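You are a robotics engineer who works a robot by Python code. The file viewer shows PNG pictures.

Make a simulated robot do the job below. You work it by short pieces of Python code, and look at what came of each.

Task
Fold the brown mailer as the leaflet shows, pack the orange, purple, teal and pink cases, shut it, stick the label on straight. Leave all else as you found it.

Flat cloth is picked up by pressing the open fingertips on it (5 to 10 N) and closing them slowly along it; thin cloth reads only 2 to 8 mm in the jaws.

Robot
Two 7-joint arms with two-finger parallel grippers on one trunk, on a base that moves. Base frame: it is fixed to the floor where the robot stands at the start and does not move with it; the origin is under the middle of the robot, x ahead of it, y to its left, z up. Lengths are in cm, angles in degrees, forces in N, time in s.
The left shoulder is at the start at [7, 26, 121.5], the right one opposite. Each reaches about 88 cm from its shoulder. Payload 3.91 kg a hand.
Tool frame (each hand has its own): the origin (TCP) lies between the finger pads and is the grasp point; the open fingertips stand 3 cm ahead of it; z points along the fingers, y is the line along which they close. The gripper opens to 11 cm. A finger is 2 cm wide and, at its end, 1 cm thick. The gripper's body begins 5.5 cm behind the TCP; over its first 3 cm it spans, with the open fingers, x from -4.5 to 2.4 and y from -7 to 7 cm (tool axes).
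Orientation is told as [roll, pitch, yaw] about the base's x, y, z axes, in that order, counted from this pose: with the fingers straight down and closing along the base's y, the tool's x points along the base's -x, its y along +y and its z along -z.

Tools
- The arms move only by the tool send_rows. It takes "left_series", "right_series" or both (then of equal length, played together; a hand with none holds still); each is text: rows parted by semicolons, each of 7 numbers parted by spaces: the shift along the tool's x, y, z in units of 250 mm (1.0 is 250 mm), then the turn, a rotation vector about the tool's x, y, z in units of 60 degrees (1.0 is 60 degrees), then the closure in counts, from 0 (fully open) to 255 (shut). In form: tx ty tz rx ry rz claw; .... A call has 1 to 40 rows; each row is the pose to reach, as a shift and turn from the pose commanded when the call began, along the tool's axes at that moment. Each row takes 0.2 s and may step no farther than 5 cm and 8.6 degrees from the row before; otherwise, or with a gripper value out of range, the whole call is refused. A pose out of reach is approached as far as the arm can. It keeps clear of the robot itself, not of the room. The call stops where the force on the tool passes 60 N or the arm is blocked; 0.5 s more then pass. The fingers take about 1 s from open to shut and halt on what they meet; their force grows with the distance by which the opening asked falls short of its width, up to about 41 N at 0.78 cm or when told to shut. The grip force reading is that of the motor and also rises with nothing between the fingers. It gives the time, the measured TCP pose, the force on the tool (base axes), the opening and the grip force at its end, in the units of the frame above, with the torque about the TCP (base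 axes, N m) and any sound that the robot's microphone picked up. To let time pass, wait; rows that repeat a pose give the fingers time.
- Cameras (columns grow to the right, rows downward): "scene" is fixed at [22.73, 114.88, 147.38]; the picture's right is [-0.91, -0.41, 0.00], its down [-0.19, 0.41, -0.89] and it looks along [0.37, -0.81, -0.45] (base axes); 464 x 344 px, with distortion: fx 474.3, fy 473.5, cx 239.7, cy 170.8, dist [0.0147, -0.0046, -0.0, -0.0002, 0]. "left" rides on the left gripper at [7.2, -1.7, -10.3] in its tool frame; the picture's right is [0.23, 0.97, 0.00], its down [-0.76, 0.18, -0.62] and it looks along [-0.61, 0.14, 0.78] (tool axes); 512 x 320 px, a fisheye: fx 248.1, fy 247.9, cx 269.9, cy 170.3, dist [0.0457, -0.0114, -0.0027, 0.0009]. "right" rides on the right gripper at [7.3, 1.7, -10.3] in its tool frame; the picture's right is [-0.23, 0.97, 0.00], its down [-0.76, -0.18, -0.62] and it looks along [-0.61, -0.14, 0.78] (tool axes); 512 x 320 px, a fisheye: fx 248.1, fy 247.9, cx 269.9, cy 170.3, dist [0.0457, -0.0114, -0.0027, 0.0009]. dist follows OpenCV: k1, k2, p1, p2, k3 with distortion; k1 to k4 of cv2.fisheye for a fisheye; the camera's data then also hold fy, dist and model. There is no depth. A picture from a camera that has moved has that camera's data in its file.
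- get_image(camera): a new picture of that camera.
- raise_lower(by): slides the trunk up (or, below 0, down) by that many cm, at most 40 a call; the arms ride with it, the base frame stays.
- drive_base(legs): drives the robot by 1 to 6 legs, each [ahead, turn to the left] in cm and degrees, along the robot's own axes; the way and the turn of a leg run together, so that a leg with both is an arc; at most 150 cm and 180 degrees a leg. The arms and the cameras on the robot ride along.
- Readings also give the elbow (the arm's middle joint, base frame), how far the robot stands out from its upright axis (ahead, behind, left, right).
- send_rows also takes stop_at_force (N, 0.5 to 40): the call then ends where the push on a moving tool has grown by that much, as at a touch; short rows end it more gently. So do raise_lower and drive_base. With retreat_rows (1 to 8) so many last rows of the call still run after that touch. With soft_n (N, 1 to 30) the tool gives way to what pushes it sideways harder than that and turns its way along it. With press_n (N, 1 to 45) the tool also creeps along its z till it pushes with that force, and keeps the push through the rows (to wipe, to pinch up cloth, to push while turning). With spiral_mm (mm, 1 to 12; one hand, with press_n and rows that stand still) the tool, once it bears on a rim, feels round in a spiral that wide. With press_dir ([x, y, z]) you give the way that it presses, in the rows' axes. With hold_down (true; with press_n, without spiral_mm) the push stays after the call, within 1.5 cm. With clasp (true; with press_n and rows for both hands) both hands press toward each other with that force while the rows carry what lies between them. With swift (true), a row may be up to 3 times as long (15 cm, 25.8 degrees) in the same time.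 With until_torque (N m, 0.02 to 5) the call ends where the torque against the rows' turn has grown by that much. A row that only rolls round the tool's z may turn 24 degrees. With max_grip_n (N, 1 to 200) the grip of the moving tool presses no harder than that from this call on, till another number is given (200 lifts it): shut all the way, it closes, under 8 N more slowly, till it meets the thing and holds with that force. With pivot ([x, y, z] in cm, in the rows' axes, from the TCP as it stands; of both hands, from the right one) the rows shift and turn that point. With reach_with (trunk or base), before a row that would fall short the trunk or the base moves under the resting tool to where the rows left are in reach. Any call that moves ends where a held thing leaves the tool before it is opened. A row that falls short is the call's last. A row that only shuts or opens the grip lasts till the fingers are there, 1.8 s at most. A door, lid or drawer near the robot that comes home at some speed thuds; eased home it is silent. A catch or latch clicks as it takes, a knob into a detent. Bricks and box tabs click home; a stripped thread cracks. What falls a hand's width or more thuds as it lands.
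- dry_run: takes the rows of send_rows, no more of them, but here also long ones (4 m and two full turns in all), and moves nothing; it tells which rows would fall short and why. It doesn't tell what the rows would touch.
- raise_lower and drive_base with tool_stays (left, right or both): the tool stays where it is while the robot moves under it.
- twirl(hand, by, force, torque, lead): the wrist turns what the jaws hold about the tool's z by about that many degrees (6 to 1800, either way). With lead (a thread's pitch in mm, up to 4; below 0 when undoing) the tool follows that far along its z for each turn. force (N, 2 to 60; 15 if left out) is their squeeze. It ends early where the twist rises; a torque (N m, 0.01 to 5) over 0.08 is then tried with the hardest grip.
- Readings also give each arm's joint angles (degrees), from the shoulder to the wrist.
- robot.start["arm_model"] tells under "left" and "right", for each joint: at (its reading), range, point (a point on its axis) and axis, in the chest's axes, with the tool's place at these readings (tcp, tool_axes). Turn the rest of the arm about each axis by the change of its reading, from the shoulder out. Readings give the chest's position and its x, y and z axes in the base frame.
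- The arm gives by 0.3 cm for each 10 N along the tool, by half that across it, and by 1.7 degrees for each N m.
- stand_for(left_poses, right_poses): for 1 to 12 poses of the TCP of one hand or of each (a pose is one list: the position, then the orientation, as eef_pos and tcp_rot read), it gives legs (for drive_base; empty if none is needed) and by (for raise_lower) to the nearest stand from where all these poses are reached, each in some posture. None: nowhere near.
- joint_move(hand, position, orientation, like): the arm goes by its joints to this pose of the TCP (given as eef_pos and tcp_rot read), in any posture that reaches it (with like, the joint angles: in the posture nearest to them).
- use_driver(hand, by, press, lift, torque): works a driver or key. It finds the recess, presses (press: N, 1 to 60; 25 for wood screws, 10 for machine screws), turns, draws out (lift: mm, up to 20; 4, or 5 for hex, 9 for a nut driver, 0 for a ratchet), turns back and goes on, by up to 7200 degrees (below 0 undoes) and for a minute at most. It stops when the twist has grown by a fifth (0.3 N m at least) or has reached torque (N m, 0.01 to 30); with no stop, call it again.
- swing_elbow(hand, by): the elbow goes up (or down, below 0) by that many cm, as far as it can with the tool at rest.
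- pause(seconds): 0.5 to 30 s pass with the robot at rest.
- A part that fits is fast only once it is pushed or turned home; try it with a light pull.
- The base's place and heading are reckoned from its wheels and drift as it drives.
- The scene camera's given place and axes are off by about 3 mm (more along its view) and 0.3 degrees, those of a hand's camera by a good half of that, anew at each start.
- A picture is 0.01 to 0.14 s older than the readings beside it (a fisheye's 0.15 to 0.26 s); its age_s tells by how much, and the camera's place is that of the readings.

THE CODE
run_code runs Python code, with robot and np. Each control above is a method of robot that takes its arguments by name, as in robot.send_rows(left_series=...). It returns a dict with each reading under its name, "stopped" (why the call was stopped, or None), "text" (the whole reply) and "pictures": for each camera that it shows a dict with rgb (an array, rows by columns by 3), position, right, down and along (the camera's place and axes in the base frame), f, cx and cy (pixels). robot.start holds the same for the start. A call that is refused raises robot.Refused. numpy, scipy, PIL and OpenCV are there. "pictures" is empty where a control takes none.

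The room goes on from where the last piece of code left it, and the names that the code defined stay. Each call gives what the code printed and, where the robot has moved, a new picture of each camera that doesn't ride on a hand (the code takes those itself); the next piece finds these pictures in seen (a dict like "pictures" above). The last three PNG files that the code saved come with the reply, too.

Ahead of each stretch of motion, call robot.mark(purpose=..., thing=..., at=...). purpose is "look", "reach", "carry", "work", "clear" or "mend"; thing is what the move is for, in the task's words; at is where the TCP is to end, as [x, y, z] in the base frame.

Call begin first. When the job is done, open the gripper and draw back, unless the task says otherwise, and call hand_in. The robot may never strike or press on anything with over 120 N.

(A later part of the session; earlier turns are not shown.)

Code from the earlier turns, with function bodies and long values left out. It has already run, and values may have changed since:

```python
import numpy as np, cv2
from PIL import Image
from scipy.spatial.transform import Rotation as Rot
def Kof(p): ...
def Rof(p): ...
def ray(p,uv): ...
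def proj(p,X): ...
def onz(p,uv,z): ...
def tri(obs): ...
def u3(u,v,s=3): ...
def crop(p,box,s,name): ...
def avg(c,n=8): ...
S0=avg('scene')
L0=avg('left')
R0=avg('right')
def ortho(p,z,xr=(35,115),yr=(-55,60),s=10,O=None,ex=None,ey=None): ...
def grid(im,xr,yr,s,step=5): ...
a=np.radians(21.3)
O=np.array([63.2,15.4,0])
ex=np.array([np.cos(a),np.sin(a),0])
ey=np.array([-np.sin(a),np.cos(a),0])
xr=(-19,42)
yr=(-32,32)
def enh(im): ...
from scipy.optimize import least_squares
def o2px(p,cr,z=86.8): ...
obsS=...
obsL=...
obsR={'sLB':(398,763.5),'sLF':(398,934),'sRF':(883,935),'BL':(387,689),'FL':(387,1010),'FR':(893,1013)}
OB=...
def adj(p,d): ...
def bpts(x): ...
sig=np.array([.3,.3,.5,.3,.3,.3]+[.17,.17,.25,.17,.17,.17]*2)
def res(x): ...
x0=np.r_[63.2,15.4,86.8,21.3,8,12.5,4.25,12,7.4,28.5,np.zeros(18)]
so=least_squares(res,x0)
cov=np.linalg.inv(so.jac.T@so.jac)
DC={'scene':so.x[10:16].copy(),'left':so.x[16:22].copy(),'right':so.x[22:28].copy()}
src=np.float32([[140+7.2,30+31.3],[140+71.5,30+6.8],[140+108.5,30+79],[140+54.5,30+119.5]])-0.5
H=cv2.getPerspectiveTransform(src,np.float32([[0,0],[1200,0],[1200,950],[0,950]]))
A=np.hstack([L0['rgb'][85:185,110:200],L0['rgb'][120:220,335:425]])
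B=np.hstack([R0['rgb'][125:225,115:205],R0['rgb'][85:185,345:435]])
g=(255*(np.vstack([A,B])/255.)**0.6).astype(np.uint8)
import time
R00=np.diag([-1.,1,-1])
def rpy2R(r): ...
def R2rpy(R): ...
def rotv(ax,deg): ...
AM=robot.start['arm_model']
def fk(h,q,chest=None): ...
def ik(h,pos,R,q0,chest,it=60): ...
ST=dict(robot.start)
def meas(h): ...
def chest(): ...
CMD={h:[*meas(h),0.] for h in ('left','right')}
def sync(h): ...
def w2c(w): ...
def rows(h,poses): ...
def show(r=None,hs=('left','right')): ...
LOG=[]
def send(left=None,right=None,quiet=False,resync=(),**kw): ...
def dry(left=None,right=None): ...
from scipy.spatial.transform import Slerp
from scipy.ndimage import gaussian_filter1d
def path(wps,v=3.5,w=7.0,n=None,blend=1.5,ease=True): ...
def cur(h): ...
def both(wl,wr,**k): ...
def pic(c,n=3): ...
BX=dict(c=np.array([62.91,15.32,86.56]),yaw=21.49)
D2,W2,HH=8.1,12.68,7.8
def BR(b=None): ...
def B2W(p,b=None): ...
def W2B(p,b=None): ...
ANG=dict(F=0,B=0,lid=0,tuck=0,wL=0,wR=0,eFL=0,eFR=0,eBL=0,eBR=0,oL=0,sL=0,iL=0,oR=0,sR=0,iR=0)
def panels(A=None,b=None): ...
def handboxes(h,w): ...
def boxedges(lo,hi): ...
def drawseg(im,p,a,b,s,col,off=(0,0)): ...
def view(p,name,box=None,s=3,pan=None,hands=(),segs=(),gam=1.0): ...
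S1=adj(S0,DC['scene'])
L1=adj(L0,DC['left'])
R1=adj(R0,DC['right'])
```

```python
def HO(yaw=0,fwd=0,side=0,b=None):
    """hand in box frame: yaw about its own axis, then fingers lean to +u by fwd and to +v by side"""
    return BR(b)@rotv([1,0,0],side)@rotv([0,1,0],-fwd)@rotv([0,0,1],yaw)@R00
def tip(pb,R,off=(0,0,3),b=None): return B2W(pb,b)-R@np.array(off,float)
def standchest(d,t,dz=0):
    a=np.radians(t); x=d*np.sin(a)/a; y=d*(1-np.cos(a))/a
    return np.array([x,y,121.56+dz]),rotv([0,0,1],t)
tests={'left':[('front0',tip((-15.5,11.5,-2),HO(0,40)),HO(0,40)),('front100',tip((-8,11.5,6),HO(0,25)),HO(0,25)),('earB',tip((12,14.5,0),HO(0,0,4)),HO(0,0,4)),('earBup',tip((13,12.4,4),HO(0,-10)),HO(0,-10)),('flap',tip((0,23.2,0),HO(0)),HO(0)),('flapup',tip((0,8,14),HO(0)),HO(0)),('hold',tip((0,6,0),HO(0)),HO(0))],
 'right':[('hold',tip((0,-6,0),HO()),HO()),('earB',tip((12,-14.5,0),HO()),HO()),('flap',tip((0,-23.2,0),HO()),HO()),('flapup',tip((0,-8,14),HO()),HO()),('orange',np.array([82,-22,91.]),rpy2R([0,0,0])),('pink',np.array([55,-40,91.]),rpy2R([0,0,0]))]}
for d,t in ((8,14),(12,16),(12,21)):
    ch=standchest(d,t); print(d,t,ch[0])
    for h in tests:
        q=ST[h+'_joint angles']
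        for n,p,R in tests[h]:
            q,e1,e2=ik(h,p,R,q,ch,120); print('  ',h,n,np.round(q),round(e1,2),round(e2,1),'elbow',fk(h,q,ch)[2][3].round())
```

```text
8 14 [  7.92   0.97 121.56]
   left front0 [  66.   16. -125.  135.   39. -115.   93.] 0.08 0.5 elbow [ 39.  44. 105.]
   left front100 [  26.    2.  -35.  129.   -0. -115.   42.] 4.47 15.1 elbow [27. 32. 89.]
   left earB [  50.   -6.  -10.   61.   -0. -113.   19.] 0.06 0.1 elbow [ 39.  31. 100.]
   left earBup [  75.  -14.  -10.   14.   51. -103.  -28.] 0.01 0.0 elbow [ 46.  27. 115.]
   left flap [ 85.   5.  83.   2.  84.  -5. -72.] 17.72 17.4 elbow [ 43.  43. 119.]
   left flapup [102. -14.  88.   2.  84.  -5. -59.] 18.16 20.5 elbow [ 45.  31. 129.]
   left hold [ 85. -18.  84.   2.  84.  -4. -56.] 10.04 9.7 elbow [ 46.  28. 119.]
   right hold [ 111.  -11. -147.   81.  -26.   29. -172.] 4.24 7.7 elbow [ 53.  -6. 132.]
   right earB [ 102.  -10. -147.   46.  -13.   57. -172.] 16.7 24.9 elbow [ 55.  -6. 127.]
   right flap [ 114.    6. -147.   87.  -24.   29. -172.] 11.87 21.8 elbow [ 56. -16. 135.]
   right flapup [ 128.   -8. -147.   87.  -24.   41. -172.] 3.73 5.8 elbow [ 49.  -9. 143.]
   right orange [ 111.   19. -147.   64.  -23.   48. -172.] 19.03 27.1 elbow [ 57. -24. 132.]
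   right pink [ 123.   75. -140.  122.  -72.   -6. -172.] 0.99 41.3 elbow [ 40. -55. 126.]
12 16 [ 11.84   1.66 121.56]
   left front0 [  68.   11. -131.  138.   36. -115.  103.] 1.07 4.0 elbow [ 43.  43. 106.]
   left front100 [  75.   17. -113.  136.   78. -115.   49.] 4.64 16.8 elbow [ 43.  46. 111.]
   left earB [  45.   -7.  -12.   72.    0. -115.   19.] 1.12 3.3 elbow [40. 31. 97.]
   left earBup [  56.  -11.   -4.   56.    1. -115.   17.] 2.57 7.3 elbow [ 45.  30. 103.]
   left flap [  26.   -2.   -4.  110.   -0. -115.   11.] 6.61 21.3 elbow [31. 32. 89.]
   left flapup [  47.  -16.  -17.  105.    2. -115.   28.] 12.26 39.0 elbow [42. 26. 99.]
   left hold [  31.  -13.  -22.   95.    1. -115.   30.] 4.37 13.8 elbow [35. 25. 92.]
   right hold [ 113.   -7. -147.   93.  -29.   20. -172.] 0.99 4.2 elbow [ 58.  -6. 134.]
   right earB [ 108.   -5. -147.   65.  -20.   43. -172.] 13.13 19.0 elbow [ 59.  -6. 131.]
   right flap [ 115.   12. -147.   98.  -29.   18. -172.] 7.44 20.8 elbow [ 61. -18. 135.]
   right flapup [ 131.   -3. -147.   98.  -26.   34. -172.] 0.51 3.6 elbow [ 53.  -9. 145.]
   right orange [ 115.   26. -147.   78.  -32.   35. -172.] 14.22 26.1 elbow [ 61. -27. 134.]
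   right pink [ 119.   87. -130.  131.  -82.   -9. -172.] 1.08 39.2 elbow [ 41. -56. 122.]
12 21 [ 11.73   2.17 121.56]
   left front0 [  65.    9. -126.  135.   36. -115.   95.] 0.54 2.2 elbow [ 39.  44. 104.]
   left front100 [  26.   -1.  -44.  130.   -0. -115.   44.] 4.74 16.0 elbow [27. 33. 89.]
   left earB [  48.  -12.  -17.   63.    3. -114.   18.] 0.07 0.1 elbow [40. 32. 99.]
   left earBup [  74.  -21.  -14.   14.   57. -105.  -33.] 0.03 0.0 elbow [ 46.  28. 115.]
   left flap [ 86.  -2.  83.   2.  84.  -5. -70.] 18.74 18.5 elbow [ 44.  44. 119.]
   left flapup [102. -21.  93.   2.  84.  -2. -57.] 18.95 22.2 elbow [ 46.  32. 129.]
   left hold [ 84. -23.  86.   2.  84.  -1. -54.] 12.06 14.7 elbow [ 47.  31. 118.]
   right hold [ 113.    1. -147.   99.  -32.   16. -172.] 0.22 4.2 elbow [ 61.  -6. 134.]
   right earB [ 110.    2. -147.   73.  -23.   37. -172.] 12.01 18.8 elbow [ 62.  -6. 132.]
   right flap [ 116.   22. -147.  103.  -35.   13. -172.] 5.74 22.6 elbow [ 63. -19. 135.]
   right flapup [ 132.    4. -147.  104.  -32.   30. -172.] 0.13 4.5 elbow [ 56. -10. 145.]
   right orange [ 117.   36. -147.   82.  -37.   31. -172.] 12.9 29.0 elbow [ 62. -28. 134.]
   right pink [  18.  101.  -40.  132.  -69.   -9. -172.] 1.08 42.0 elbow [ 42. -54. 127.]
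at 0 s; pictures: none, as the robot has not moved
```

```python
AMn={h:dict(p=np.array(AM[h]['point']),a=np.array(AM[h]['axis'])/np.linalg.norm(AM[h]['axis'],axis=1)[:,None],at=np.array(AM[h]['at']),rg=np.array(AM[h]['range']),tcp=np.array(AM[h]['tcp']),R=np.array(AM[h]['tool_axes']).T) for h in AM}
def rod(a,t):
    K=np.array([[0,-a[2],a[1]],[a[2],0,-a[0]],[-a[1],a[0],0]]); return np.eye(3)+np.sin(t)*K+(1-np.cos(t))*K@K
def fk(h,q,chest=None):
    m=AMn[h]; Rm=np.eye(3); t=np.zeros(3); pts=np.zeros((7,3)); axs=np.zeros((7,3)); dq=np.radians(np.array(q)-m['at'])
    for i in range(7):
        p=m['p'][i]; pts[i]=Rm@p+t; axs[i]=Rm@m['a'][i]; Ri=rod(m['a'][i],dq[i]); t=t+Rm@(p-Ri@p); Rm=Rm@Ri
    P_=Rm@m['tcp']+t; RR=Rm@m['R']
    if chest is not None:
        c,C=chest; P_=C@P_+c; RR=C@RR; pts=pts@C.T+c; axs=axs@C.T
    return P_,RR,pts,axs
def logR(M):
    v=np.array([M[2,1]-M[1,2],M[0,2]-M[2,0],M[1,0]-M[0,1]])/2; s=np.linalg.norm(v); c=(np.trace(M)-1)/2
    return v*(np.arctan2(s,c)/s if s>1e-9 else 1)
def ik(h,pos,R,q0,ch,it=80,fix=None,margin=0):
    rg=AMn[h]['rg']+np.array([margin,-margin]); q=np.clip(np.array(q0,float),rg[:,0],rg[:,1])
    for k in range(it):
        P_,RR,pts,axs=fk(h,q,ch); e=np.r_[pos-P_,logR(R@RR.T)*20]
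        if np.linalg.norm(e)<0.02: break
        J=np.vstack([np.cross(axs,P_-pts).T,axs.T*20]); free=np.ones(7,bool)
        if fix is not None: free[fix]=False
        for _ in range(4):
            Jf=J*free; dq=np.degrees(Jf.T@np.linalg.solve(Jf@Jf.T+0.5*np.eye(6),e))
            bad=free&(((q<=rg[:,0]+1e-6)&(dq<0))|((q>=rg[:,1]-1e-6)&(dq>0)))
            if not bad.any(): break
            free&=~bad
        dq*=min(1,12/max(1e-6,np.abs(dq).max())); q=np.clip(q+dq,rg[:,0],rg[:,1])
    P_,RR,pts,axs=fk(h,q,ch)
    return q,np.linalg.norm(pos-P_),np.degrees(np.linalg.norm(logR(R@RR.T)))
def allik(h,p,R,ch):
    out=[]; sg=1 if h=='left' else -1
    for q3 in range(-145,1,10):
        for seed in ([110,30,q3,90,-60,30,150*sg],[70,30,q3,90,-60,-70,50*sg],[120,10,q3,90,-30,40,-160*sg]):
            q,e1,e2=ik(h,p,R,seed,ch,40,fix=2)
            if e1<.1 and e2<.3 and not any(np.abs(q-o).max()<3 for o in out): out.append(q)
    return out
t0=time.time()
for d,t,dz in ((10,16,0),(10,16,10),(10,25,0)):
    ch=standchest(d,t,dz); print(d,t,dz)
    for h in tests:
        for n,p,R in tests[h]:
            so_=allik(h,p,R,ch); print('  ',h,n,' '.join('(%d|%d,%d,%d)'%(q[2],q[4],q[5],q[6]) for q in so_))
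print(time.time()-t0)
```

```text
10 16 0
   left front0 (-15|-83,-114,87)
   left front100 (-145|-35,-19,-138) (-135|-49,-19,-138) (-125|-63,-20,-139) (-115|-76,-20,-140)
   left earB (-145|-48,35,164) (-135|-59,30,155) (-125|-69,24,147) (-115|-76,16,140) (-105|-82,7,134) (-15|7,-115,14) (-5|-14,-115,29)
   left earBup 
   left flap (-125|-59,6,169) (-115|-67,3,166) (-105|-75,0,164) (-95|-83,-3,162)
   left flapup (-145|-28,35,-164) (-135|-42,32,-170)
   left hold (-145|-32,22,-166) (-105|-75,4,171) (-95|-84,-2,168)
   right hold (-135|-45,19,172) (-125|-56,15,166) (-115|-66,10,161) (-105|-75,4,157) (-95|-83,-2,154)
   right earB (-145|-48,40,147) (-135|-60,36,135) (-125|-72,30,122) (-25|-76,-65,77) (-15|23,-109,-12) (-15|-76,-75,77) (-5|-3,-109,8) (-5|-76,-86,75)
   right flap (-145|-40,17,157) (-135|-50,14,152) (-125|-60,11,148) (-115|-68,7,144) (-105|-75,2,141) (-95|-83,-2,139)
   right flapup (-125|-58,29,167) (-115|-69,24,163) (-105|-79,19,159)
   right orange (-145|-49,30,146) (-135|-58,25,140) (-125|-66,21,134) (-115|-73,15,129) (-105|-79,9,125) (-95|-83,2,121)
   right pink (-145|-77,-4,141) (-135|-79,-4,141) (-125|-80,-4,141) (-115|-81,-4,141) (-105|-81,-4,141) (-95|-82,-4,141) (-85|-83,-5,141) (-75|-84,-5,140) (-5|-51,-1,143)
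10 16 10
   left front0 (-145|54,-104,96) (-135|38,-103,100) (-125|23,-103,103) (-115|9,-102,107) (-105|-3,-102,111) (-95|-16,-102,115) (-85|-29,-103,118) (-75|-42,-104,122) (-65|-55,-105,125) (-55|-68,-106,128) (-45|-82,-108,131)
   left front100 (-145|-46,-30,-140) (-135|-59,-31,-142) (-125|-71,-33,-144) (-115|-82,-35,-146) (-35|-13,-112,52) (-25|-29,-112,56) (-15|-45,-113,59) (-5|-60,-115,62)
   left earB (-145|-48,32,158) (-135|-59,27,147) (-125|-67,22,135) (-45|-70,-50,92) (-35|-70,-61,90) (-25|-69,-71,87) (-15|-66,-81,81) (-5|-54,-93,67) (-5|-33,-98,46)
   left earBup (-5|6,-101,11)
   left flap (-145|-36,5,172) (-135|-46,2,167) (-125|-54,0,163) (-115|-62,-4,159) (-105|-70,-8,156) (-95|-76,-12,153) (-85|-83,-17,150)
   left flapup (-145|-31,24,-166)
   left hold (-115|-64,1,168) (-105|-71,-4,163) (-95|-78,-11,158) (-25|8,-110,24) (-15|-14,-111,38) (-5|-36,-112,52)
   right hold (-135|-46,12,166) (-125|-55,7,159) (-115|-64,2,154) (-105|-71,-4,149) (-95|-78,-11,144) (-85|-83,-18,140) (-35|38,-112,-8) (-25|15,-110,6) (-15|-8,-110,20) (-5|-30,-111,35)
   right earB (-25|-51,-61,55) (-15|-51,-74,54) (-5|-38,-87,39)
   right flap (-145|-37,12,154) (-135|-46,9,148) (-125|-55,5,143) (-115|-62,0,139) (-105|-69,-3,134) (-95|-75,-9,131) (-85|-81,-14,128) (-15|27,-113,-20) (-5|6,-112,-7)
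   right flapup (-135|-46,21,171) (-125|-57,18,166) (-115|-67,13,162) (-105|-76,7,158)
   right orange (-145|-42,28,147) (-135|-50,24,139) (-125|-58,19,133) (-115|-64,14,126) (-105|-70,8,120) (-95|-74,1,115) (-85|-77,-5,110) (-75|-80,-13,106) (-65|-82,-21,102) (-55|-83,-29,98) (-45|-84,-38,94) (-25|-84,-55,87) (-15|-84,-64,84) (-5|63,-102,-52) (-5|-83,-73,81)
   right pink (-145|-53,-11,136) (-135|-56,-12,135) (-125|-58,-12,135) (-115|-60,-13,134) (-105|-62,-13,134) (-95|-64,-13,133) (-85|-65,-14,133) (-75|-67,-14,133) (-65|-69,-15,132) (-55|-71,-15,132) (-45|-73,-16,132) (-35|-76,-17,131) (-25|-81,-18,130)
10 25 0
   left front0 (-145|73,-114,80) (-135|59,-114,81) (-125|45,-113,81) (-115|32,-113,82) (-105|20,-113,83) (-95|8,-113,84) (-85|-3,-113,85) (-75|-15,-113,86) (-65|-27,-113,87) (-55|-40,-113,88) (-45|-54,-114,89) (-35|-68,-114,89) (-25|-83,-115,90)
   left front100 (-135|-41,-14,-146) (-125|-56,-16,-148) (-115|-70,-18,-150) (-105|-83,-20,-152)
   left earB (-15|-58,-82,73) (-15|-2,-105,21) (-5|-53,-96,66) (-5|-35,-103,49)
   left earBup 
   left flap (-135|-46,16,169) (-125|-57,12,165) (-115|-66,7,161) (-105|-75,2,157) (-95|-83,-2,154)
   left flapup (-145|-23,42,-165) (-115|-67,29,170) (-105|-79,22,165)
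   left hold (-145|-31,30,-169) (-115|-67,15,166) (-105|-76,7,161) (-95|-84,-1,156)
   right hold (-125|-57,8,171) (-115|-67,5,168) (-105|-75,0,165) (-95|-83,-3,163)
   right earB (-145|-44,30,154) (-135|-54,26,147) (-125|-63,21,140) (-115|-71,15,135) (-105|-77,8,130) (-95|-83,1,126)
   right flap (-145|-45,10,156) (-135|-54,8,153) (-125|-62,5,151) (-115|-69,2,148) (-105|-76,0,146) (-95|-82,-3,145)
   right flapup (-125|-61,23,172) (-115|-71,20,169) (-105|-80,16,167)
   right orange (-145|-53,22,145) (-135|-61,18,140) (-125|-67,14,136) (-115|-73,10,133) (-105|-78,6,130) (-95|-83,1,128)
   right pink (-95|-80,-5,135) (-85|-75,-4,136) (-75|-70,-4,136) (-65|-63,-3,136) (-55|-55,-2,137) (-45|-30,-1,139)
30.830528259277344
at 0 s; pictures: none, as the robot has not moved
```

```python
def allik(h,p,R,ch,q3s=range(-145,-70,15)):
    out=[]
    for q3 in q3s:
        q,e1,e2=ik(h,p,R,[110,20,q3,90,-60,20,0],ch,50,fix=2)
        if e1<.1 and e2<.3: out.append(q)
    return out
Y=180
def T_(n,pb,R,off=(0,0,3)): return (n,tip(pb,R,off),R)
tests={'left':[T_('front0',(-15.5,11.5,-2),HO(Y,40)),T_('front100',(-8,11.5,6),HO(Y,25)),T_('earF',(-9,18,4),HO(Y,15)),T_('earB',(12,14.5,0),HO(Y,0,4)),T_('earBup',(13,12.4,4),HO(Y,0)),T_('wallup',(3,12.4,4),HO(Y,30)),T_('flap',(0,23.2,0),HO(Y)),T_('flapup',(0,8,14),HO(Y,10)),T_('hold',(0,6,0),HO(Y))],
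 'right':[T_('hold',(0,-6,0),HO(Y)),T_('hold20',(-2,-6,0),HO(Y,20)),T_('earF',(-9,-18,4),HO(Y,15)),T_('earB',(12,-14.5,0),HO(Y)),T_('flap',(0,-23.2,0),HO(Y)),T_('flapup',(0,-8,14),HO(Y,10)),('orange',np.array([82,-22,91.]),rpy2R([0,0,180])),('pink',np.array([55,-40,91.]),rpy2R([0,0,180]))]}
for d,t,dz in ((10,16,0),(12,18,0),(12,18,5)):
    ch=standchest(d,t,dz); print(d,t,dz)
    for h in tests:
        for n,p,R in tests[h]:
            so_=allik(h,p,R,ch); print('  ',h,n,' '.join('(%d|%d,%d,%d,%d)'%(q[2],q[3],q[4],q[5],q[6]) for q in so_))
```

```text
10 16 0
   left front0 
   left front100 (-145|129,-35,-19,41) (-130|129,-57,-20,40) (-115|128,-76,-20,40)
   left earF (-145|131,-37,-16,26) (-130|131,-55,-16,25) (-115|130,-72,-16,25)
   left earB (-145|57,-48,35,-15) (-130|50,-64,27,-29) (-115|42,-76,16,-39)
   left earBup (-145|57,-45,40,-14) (-130|49,-63,33,-29) (-115|39,-77,22,-41)
   left wallup (-145|112,-40,-19,22) (-130|111,-57,-23,17) (-115|109,-71,-27,13)
   left flap (-145|102,-39,11,-3) (-130|100,-54,8,-9) (-115|99,-67,3,-13) (-100|97,-79,-2,-16)
   left flapup (-145|103,-28,21,19) (-130|101,-48,18,13) (-115|99,-65,12,7) (-100|97,-81,6,3)
   left hold (-145|87,-32,22,13) (-130|85,-50,17,3) (-115|82,-66,10,-3) (-100|78,-79,0,-10)
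   right hold (-145|87,-33,22,-1) (-130|84,-51,17,-10) (-115|81,-66,9,-18) (-100|78,-79,1,-24)
   right hold20 (-145|108,-33,-11,10) (-130|107,-50,-15,4) (-115|105,-65,-19,0) (-100|104,-78,-25,-4)
   right earF (-145|126,-37,-14,0) (-130|126,-53,-15,0) (-115|126,-68,-16,-1) (-100|125,-81,-17,-2)
   right earB (-145|47,-47,40,-32) (-130|34,-66,33,-50)
   right flap (-145|91,-40,17,-22) (-130|89,-55,13,-29) (-115|87,-68,7,-35) (-100|84,-79,0,-39)
   right flapup (-145|102,-29,20,3) (-130|101,-48,17,-2) (-115|99,-65,12,-8) (-100|96,-79,5,-12)
   right orange (-145|65,-49,30,-33) (-130|61,-62,23,-42) (-115|56,-73,15,-50) (-100|52,-81,5,-56)
   right pink (-145|122,-77,-4,-38) (-130|122,-79,-4,-38) (-115|122,-81,-4,-38) (-100|122,-82,-4,-38) (-85|122,-83,-5,-38)
12 18 0
   left front0 
   left front100 (-145|131,-32,-20,44) (-130|131,-55,-20,43) (-115|130,-76,-20,43)
   left earF (-145|132,-35,-17,28) (-130|133,-54,-17,28) (-115|133,-72,-17,28)
   left earB (-145|62,-46,33,-12) (-130|56,-62,25,-24) (-115|50,-75,15,-35) (-100|44,-84,2,-42)
   left earBup (-145|62,-42,38,-10) (-130|55,-61,31,-24) (-115|48,-74,21,-35)
   left wallup (-145|114,-39,-20,25) (-130|113,-57,-23,20) (-115|111,-72,-27,16)
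   left flap (-145|104,-38,10,-2) (-130|103,-53,6,-7) (-115|101,-67,2,-11) (-100|100,-79,-2,-14)
   left flapup (-145|105,-25,20,22) (-130|104,-45,17,15) (-115|102,-63,12,10) (-100|100,-80,6,6)
   left hold (-145|90,-30,21,15) (-130|88,-49,16,6) (-115|85,-65,9,-1) (-100|81,-79,0,-7)
   right hold (-145|94,-33,18,1) (-130|92,-50,13,-5) (-115|90,-66,7,-12) (-100|87,-79,0,-17)
   right hold20 (-145|114,-34,-15,14) (-130|113,-52,-18,9) (-115|112,-67,-22,5) (-100|110,-81,-26,2)
   right earF (-145|132,-40,-18,4) (-130|132,-56,-18,4) (-115|132,-70,-18,4) (-100|132,-83,-18,4)
   right earB (-145|61,-43,34,-24) (-130|56,-59,27,-37) (-115|50,-72,17,-47) (-100|43,-81,5,-55)
   right flap (-145|98,-41,13,-20) (-130|97,-55,9,-25) (-115|95,-68,4,-30) (-100|93,-79,-1,-33)
   right flapup (-145|109,-30,17,7) (-130|107,-48,14,1) (-115|106,-65,10,-2) (-100|104,-80,5,-5)
   right orange (-145|75,-50,24,-31) (-130|72,-62,18,-38) (-115|68,-72,11,-44) (-100|65,-81,4,-49)
   right pink (-115|126,-84,-5,-39) (-100|126,-82,-5,-39) (-85|126,-81,-5,-38)
12 18 5
   left front0 (-100|129,-2,-111,-75) (-85|129,-18,-111,-74)
   left front100 (-145|127,-39,-25,44) (-130|127,-62,-27,43) (-115|126,-82,-28,41)
   left earF (-145|129,-39,-23,27) (-130|129,-57,-23,26) (-115|128,-74,-24,25)
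   left earB (-145|57,-46,31,-14) (-130|50,-61,23,-27) (-115|43,-72,12,-38) (-100|36,-80,0,-47)
   left earBup (-145|58,-42,35,-12) (-130|51,-59,28,-26) (-115|43,-72,18,-37) (-100|36,-81,5,-47)
   left wallup (-145|110,-42,-25,23) (-130|109,-57,-29,17) (-115|107,-71,-34,12)
   left flap (-145|100,-37,6,-4) (-130|99,-52,2,-9) (-115|97,-65,-2,-14) (-100|95,-77,-7,-18)
   left flapup (-145|105,-27,14,21) (-130|103,-47,11,15) (-115|101,-64,6,9) (-100|99,-80,0,5)
   left hold (-145|86,-32,17,12) (-130|83,-50,12,3) (-115|80,-65,4,-5) (-100|77,-78,-4,-11)
   right hold (-145|90,-34,14,0) (-130|88,-50,9,-8) (-115|85,-65,2,-15) (-100|82,-77,-5,-21)
   right hold20 (-145|109,-36,-20,11) (-130|108,-52,-23,5) (-115|107,-66,-28,1) (-100|105,-79,-33,-2)
   right earF (-145|129,-40,-24,2) (-130|128,-55,-25,1) (-115|128,-69,-25,0) (-100|128,-82,-26,0)
   right earB (-145|56,-42,32,-26) (-130|50,-57,25,-39) (-115|43,-69,15,-50) (-100|37,-77,3,-59) (-85|30,-82,-9,-67)
   right flap (-145|94,-39,9,-21) (-130|93,-53,5,-27) (-115|91,-65,0,-33) (-100|89,-76,-5,-37)
   right flapup (-145|108,-31,10,6) (-130|107,-49,7,1) (-115|105,-65,3,-2) (-100|104,-79,-1,-6)
   right orange (-145|71,-45,22,-30) (-130|68,-57,17,-38) (-115|65,-67,10,-45) (-100|62,-76,2,-50) (-85|58,-83,-5,-55)
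   right pink (-145|122,-73,-11,-42) (-130|122,-72,-11,-42) (-115|122,-71,-11,-42) (-100|122,-71,-11,-42) (-85|122,-70,-11,-42)
at 0 s; pictures: none, as the robot has not moved
```

```python
ch=standchest(10,16,0)
for f in (20,25,30):
    n,p,R=T_('front0',(-15.5,11.5,-2),HO(Y,f)); print(f,[q.round() for q in allik('left',p,R,ch)])
robot.mark(purpose='reach',thing='brown mailer',at=[52.3,48.3,105.8])
r=robot.drive_base(legs=[[10,16]]); ST.update(r); print(r['text'])
sync('left'); sync('right')
L2=pic('left',5); R2=pic('right',5); S2=pic('scene',5)
view(L2,'a.png',None,3,panels()); view(R2,'b.png',None,3,panels()); view(S2,'c.png',None,3,None,['left','right'])
```

```text
20 [array([ 114.,  -22., -145.,  132.,  -41.,  -29.,   53.]), array([ 103.,  -10., -130.,  132.,  -65.,  -29.,   53.])]
25 [array([ 100.,  -14., -130.,  134.,  -74.,  -33.,   63.])]
30 []
t: 1.9
left_eef_pos: [52.68, 48.13, 105.66]
left_tcp_rot: [0.0, 0.0, 15.8]
left_ft_force: [1.1, -0.6, -0.5]
left_torque: [-0.01, 0.02, 0.04]
left_gripper_width: 10.99
left_gripper_force: 0.1
left_joint angles: [115.1, 40.5, -110.9, 97.0, -83.7, 18.2, 144.0]
left_elbow: [30.65, 57.67, 133.16]
right_eef_pos: [48.4, 6.3, 110.27]
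right_tcp_rot: [0.0, 0.0, 15.9]
right_ft_force: [0.1, -0.6, 0.0]
right_torque: [0.01, 0.0, 0.02]
right_gripper_width: 10.99
right_gripper_force: 0.0
right_joint angles: [139.1, 5.2, -118.8, 123.9, -43.8, 28.8, -152.0]
right_elbow: [49.17, -15.22, 149.16]
trunk travel left (down, up): [-72.5, 21.5]
robot x, y, heading: [10.24, 1.78, 16.1]
stands out: [59.1, 28.4, 56.3, 34.8]
chest position: [10.11, 1.38, 121.48]
chest axes: [[0.9619, 0.2734, 0.0001], [-0.2734, 0.9619, 0.0], [-0.0001, 0.0, 1.0]]
at 2 s; pictures: scene, a.png, b.png, c.png
```

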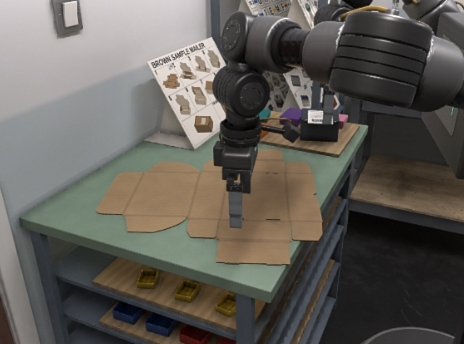

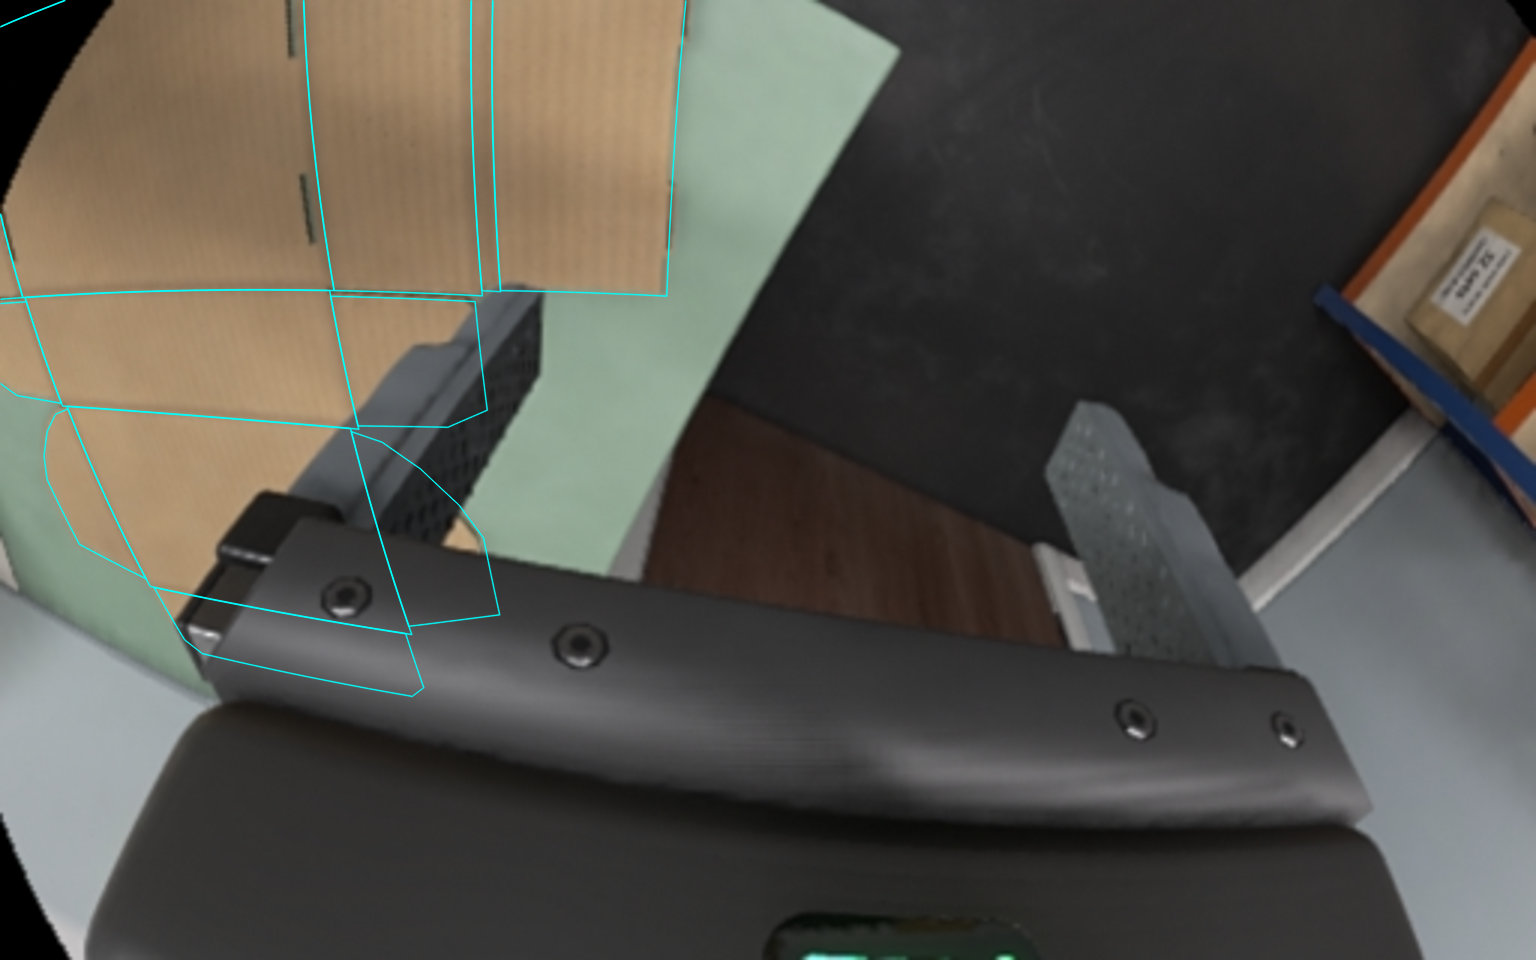

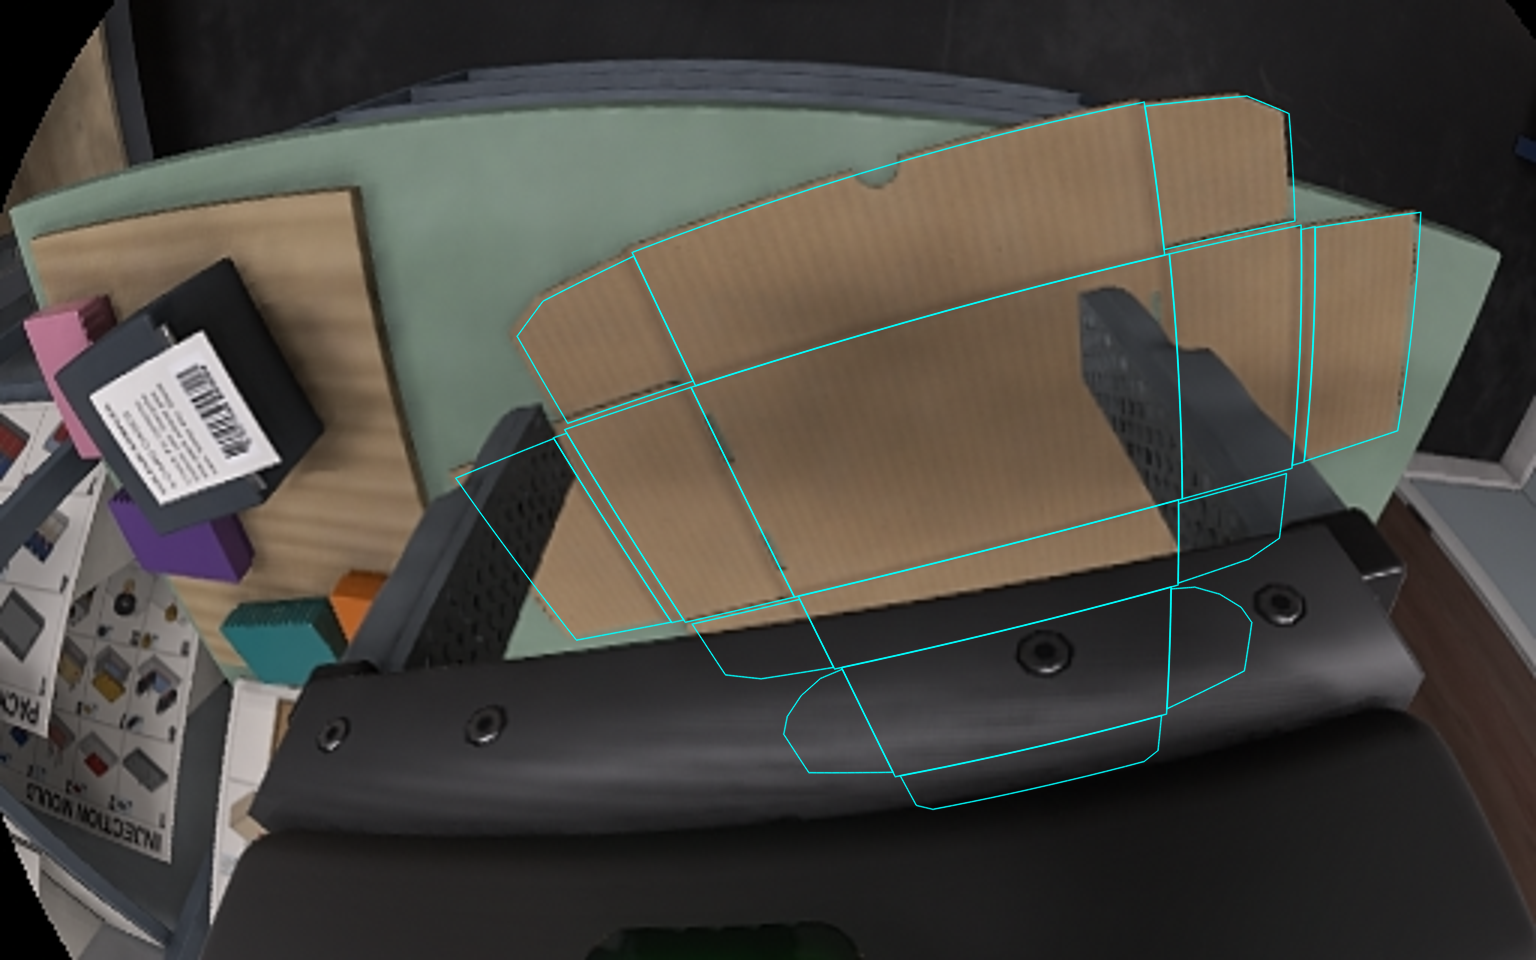

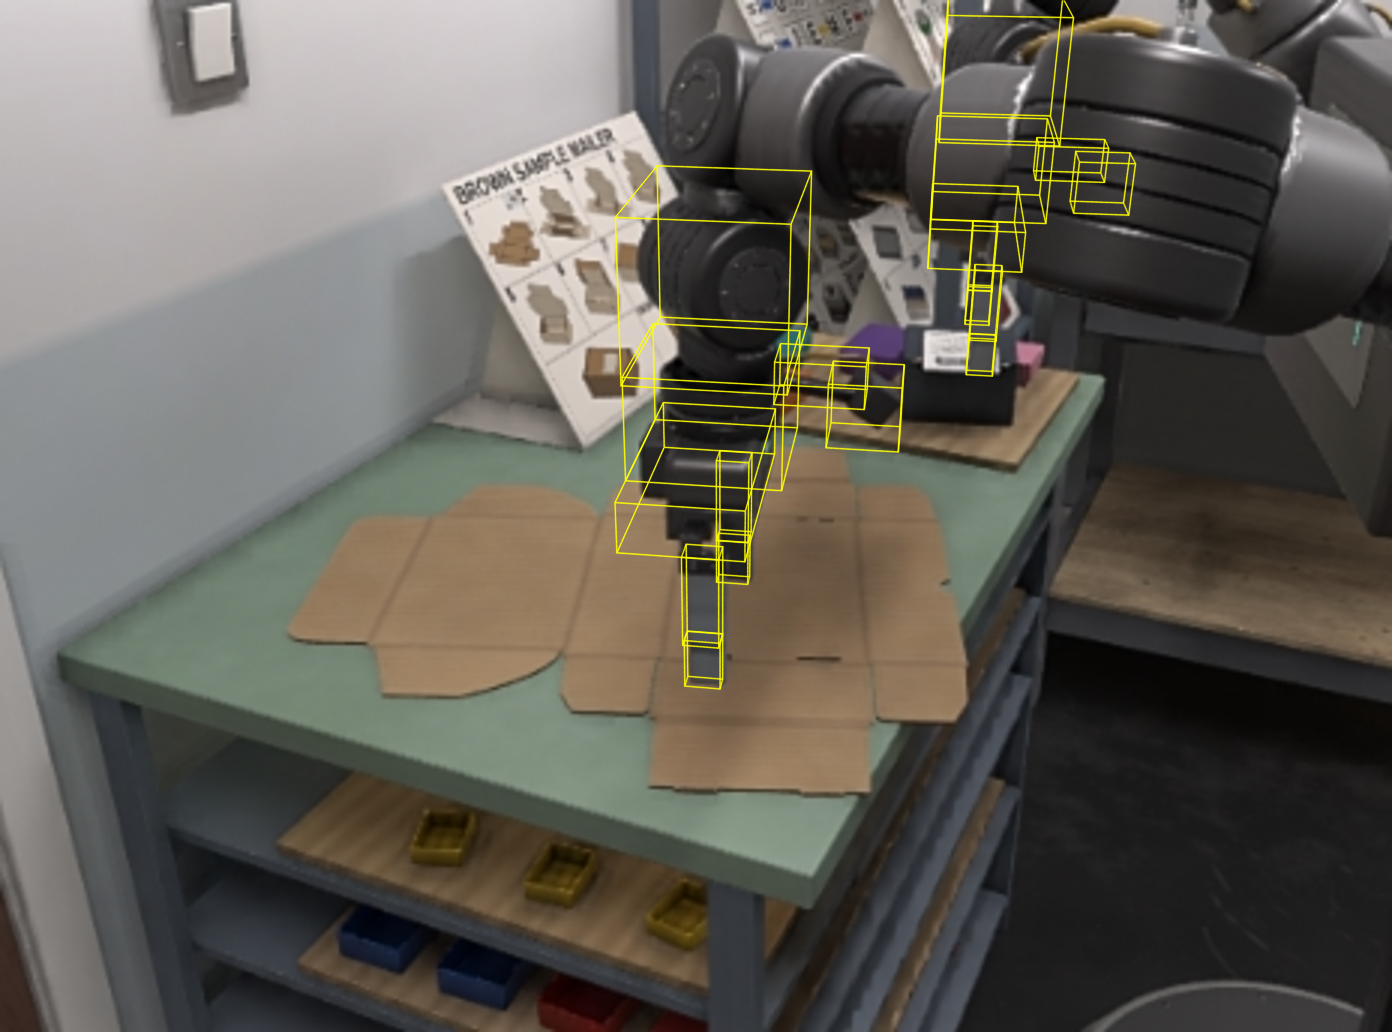

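```python
r=robot.get_image(camera='left'); print(r.keys()); print(r['text'][:300])
def spin(p0,p1,c1=None,n=None,turn=None):
    """waypoints from p0 to p1 with a chosen way round (turn about base z, degrees)"""
    out=[]; Rz=rotv([0,0,1],turn); Rres=Rot.from_matrix(p1[1]@(Rz@p0[1]).T).as_rotvec()
    for f in np.linspace(0,1,7):
        out.append((p0[0]*(1-f)+p1[0]*f,Rot.from_rotvec(Rres*f).as_matrix()@rotv([0,0,1],turn*f)@p0[1],p0[2]*(1-f)+p1[2]*f))
    return out
RH=HO(Y); holdR=(tip((0,-6,0),RH),RH,0.)
preR=(holdR[0]+[0,0,5],RH,0.)
RL=HO(Y,20)
def cornerpose(u,z,v,R): return (tip((u,v,z),R,(1,0,3)),R,255.)
preL=cornerpose(-17.5,6,12.5,RL)
wl=spin(cur('left'),preL,turn=-174.3); wr=spin(cur('right'),preR,turn=-174.4)
pl,pr=both(wl,wr,w=7.8); print(len(pl))
def frontarc(th,v=11.4,a=20,s=1.7):
    t=np.radians(th); d=np.array([-np.cos(t),np.sin(t)]); n=np.array([-np.sin(t),-np.cos(t)]); H=np.array([-8.1,0]); aa=np.radians(a)
    if th<=90-a: C=H+7.8*d+.28*n-s*np.array([-np.sin(aa),np.cos(aa)])
    else: C=H+(7.8-s)*d+.28*n
    return cornerpose(C[0],C[1],v,HO(Y,a))
downL=[cornerpose(-16.3,0,11.6,RL),cornerpose(-15.5,-2.8,11.4,RL)]
arc=[frontarc(t) for t in (0,30,60,90,120)]
dry(pl+downL+arc,pr+[holdR]*7);
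```

```text
dict_keys(['stopped', 'text', 'taken', 'pictures'])
taken
24
left hand would fall short: row 22, 23, 24, 25 (row 22: the arm would meet the robot's body; short by 0.5 cm and 3.0 degrees; another posture of the arm reaches the last pose; with reach_with the robot looks for a place from which the rows are in reach)
at 2 s; pictures: scene
```

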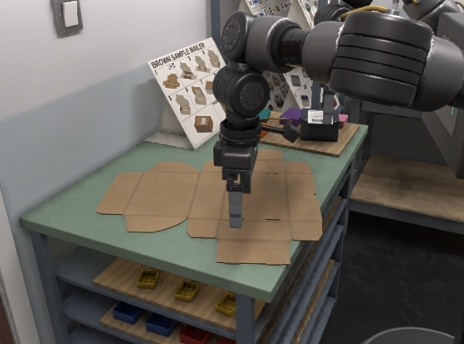

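```python
RL=HO(Y,15,-6)
preL=cornerpose(-17.0,4,15,RL)
wl=spin(cur('left'),preL,turn=-174.3); pl,pr=both(wl,wr,w=7.8); print(len(pl))
def frontarc(th,v=11.2,a=15,s=1.9,side=-6):
    t=np.radians(th); d=np.array([-np.cos(t),np.sin(t)]); n=np.array([-np.sin(t),-np.cos(t)]); H=np.array([-8.1,0]); aa=np.radians(a)
    if th<=90-a: C=H+7.8*d+.28*n-s*np.array([-np.sin(aa),np.cos(aa)])
    else: C=H+(7.8-s)*d+.28*n
    return cornerpose(C[0],C[1],v,HO(Y,a,side))
downL=[cornerpose(-16.5,0,12.5,RL),cornerpose(-15.6,-3,11.2,RL)]
arc=[frontarc(t) for t in (0,30,60,90,120)]
dry(pl+downL+arc,pr+[holdR]*7);
```

```text
24
left hand would fall short: row 22, 23, 24 (row 22: joint 3, 4 at its end (1 is at the shoulder); short by 0.7 cm and 4.0 degrees; another posture of the arm reaches the last pose; with reach_with the robot looks for a place from which the rows are in reach)
at 2 s; pictures: scene
```

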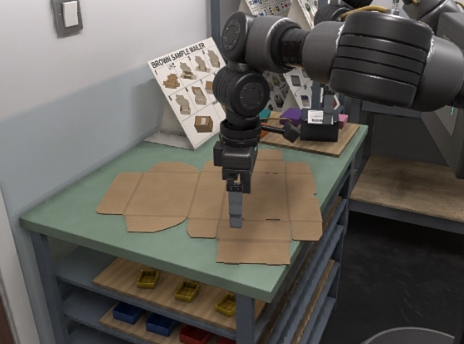

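```python
RL=HO(Y,15,0)
preL=cornerpose(-16.6,2.0,11.4,RL)
wl=spin(cur('left'),preL,turn=-174.3); pl,pr=both(wl,wr,w=7.8); print(len(pl))
for p,R,c in pl[-6:]: print(W2B(p+R@[0,0,3]))
downL=[cornerpose(-16.4,-0.5,11.4,RL),cornerpose(-15.6,-3,11.4,RL)]
arc=[frontarc(t,11.4,15,1.9,0) for t in (0,30,60,90,120)]
dry(pl+downL+arc,pr+[holdR]*7);
```

```text
24
[-13.93  15.54   4.33]
[-14.82  14.54   3.69]
[-15.7   13.53   3.06]
[-16.59  12.52   2.43]
[-17.26  11.76   1.96]
[-17.57  11.4    1.74]
every row is in reach
at 2 s; pictures: scene
```

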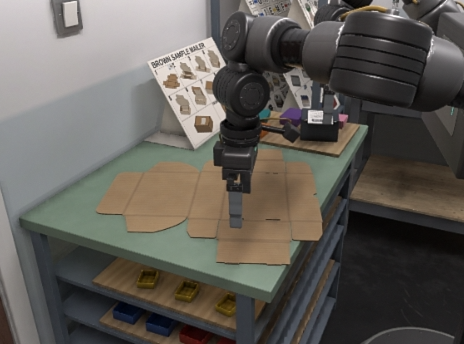

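```python
preR=(holdR[0]+[0,0,1.2],RH,0.)
wr=spin(cur('right'),preR,turn=-174.4); pl,pr=both(wl,wr,w=7.8)
robot.mark(purpose='reach',thing='brown mailer',at=list(np.round(preL[0],1)))
send(pl,pr)
print(CMD['left'][0],CMD['right'][0],R2rpy(CMD['left'][1]),R2rpy(CMD['right'][1]))
L3=pic('left',5); R3=pic('right',5); S3=pic('scene',5)
view(L3,'a.png',None,3,panels()); view(R3,'b.png',None,3,panels()); view(S3,'c.png',None,3,None,['left','right'])
```

```text
t 7.2 stopped: None
left pos [41.65, 19.28, 91.29] rot [0.1, 14.8, -158.2] F [0.0, 1.0, 0.0] T [-0.04, 0.02, 0.0] w 0.01 g 31.5 q [105.0, -4.7, -119.9, 137.1, -69.4, -20.2, 53.6]
right pos [64.98, 9.65, 90.82] rot [-0.1, -0.3, -158.4] F [0.2, 0.3, -0.2] T [-0.04, 0.01, 0.0] w 10.99 g 0.0 q [101.9, 3.5, -122.4, 84.4, -59.4, 15.1, -14.0]
[41.67 19.21 91.2 ] [65.11  9.74 90.76] [  -0.     15.   -158.51] [   0.      0.   -158.51]
at 7 s; pictures: scene, a.png, b.png, c.png
```

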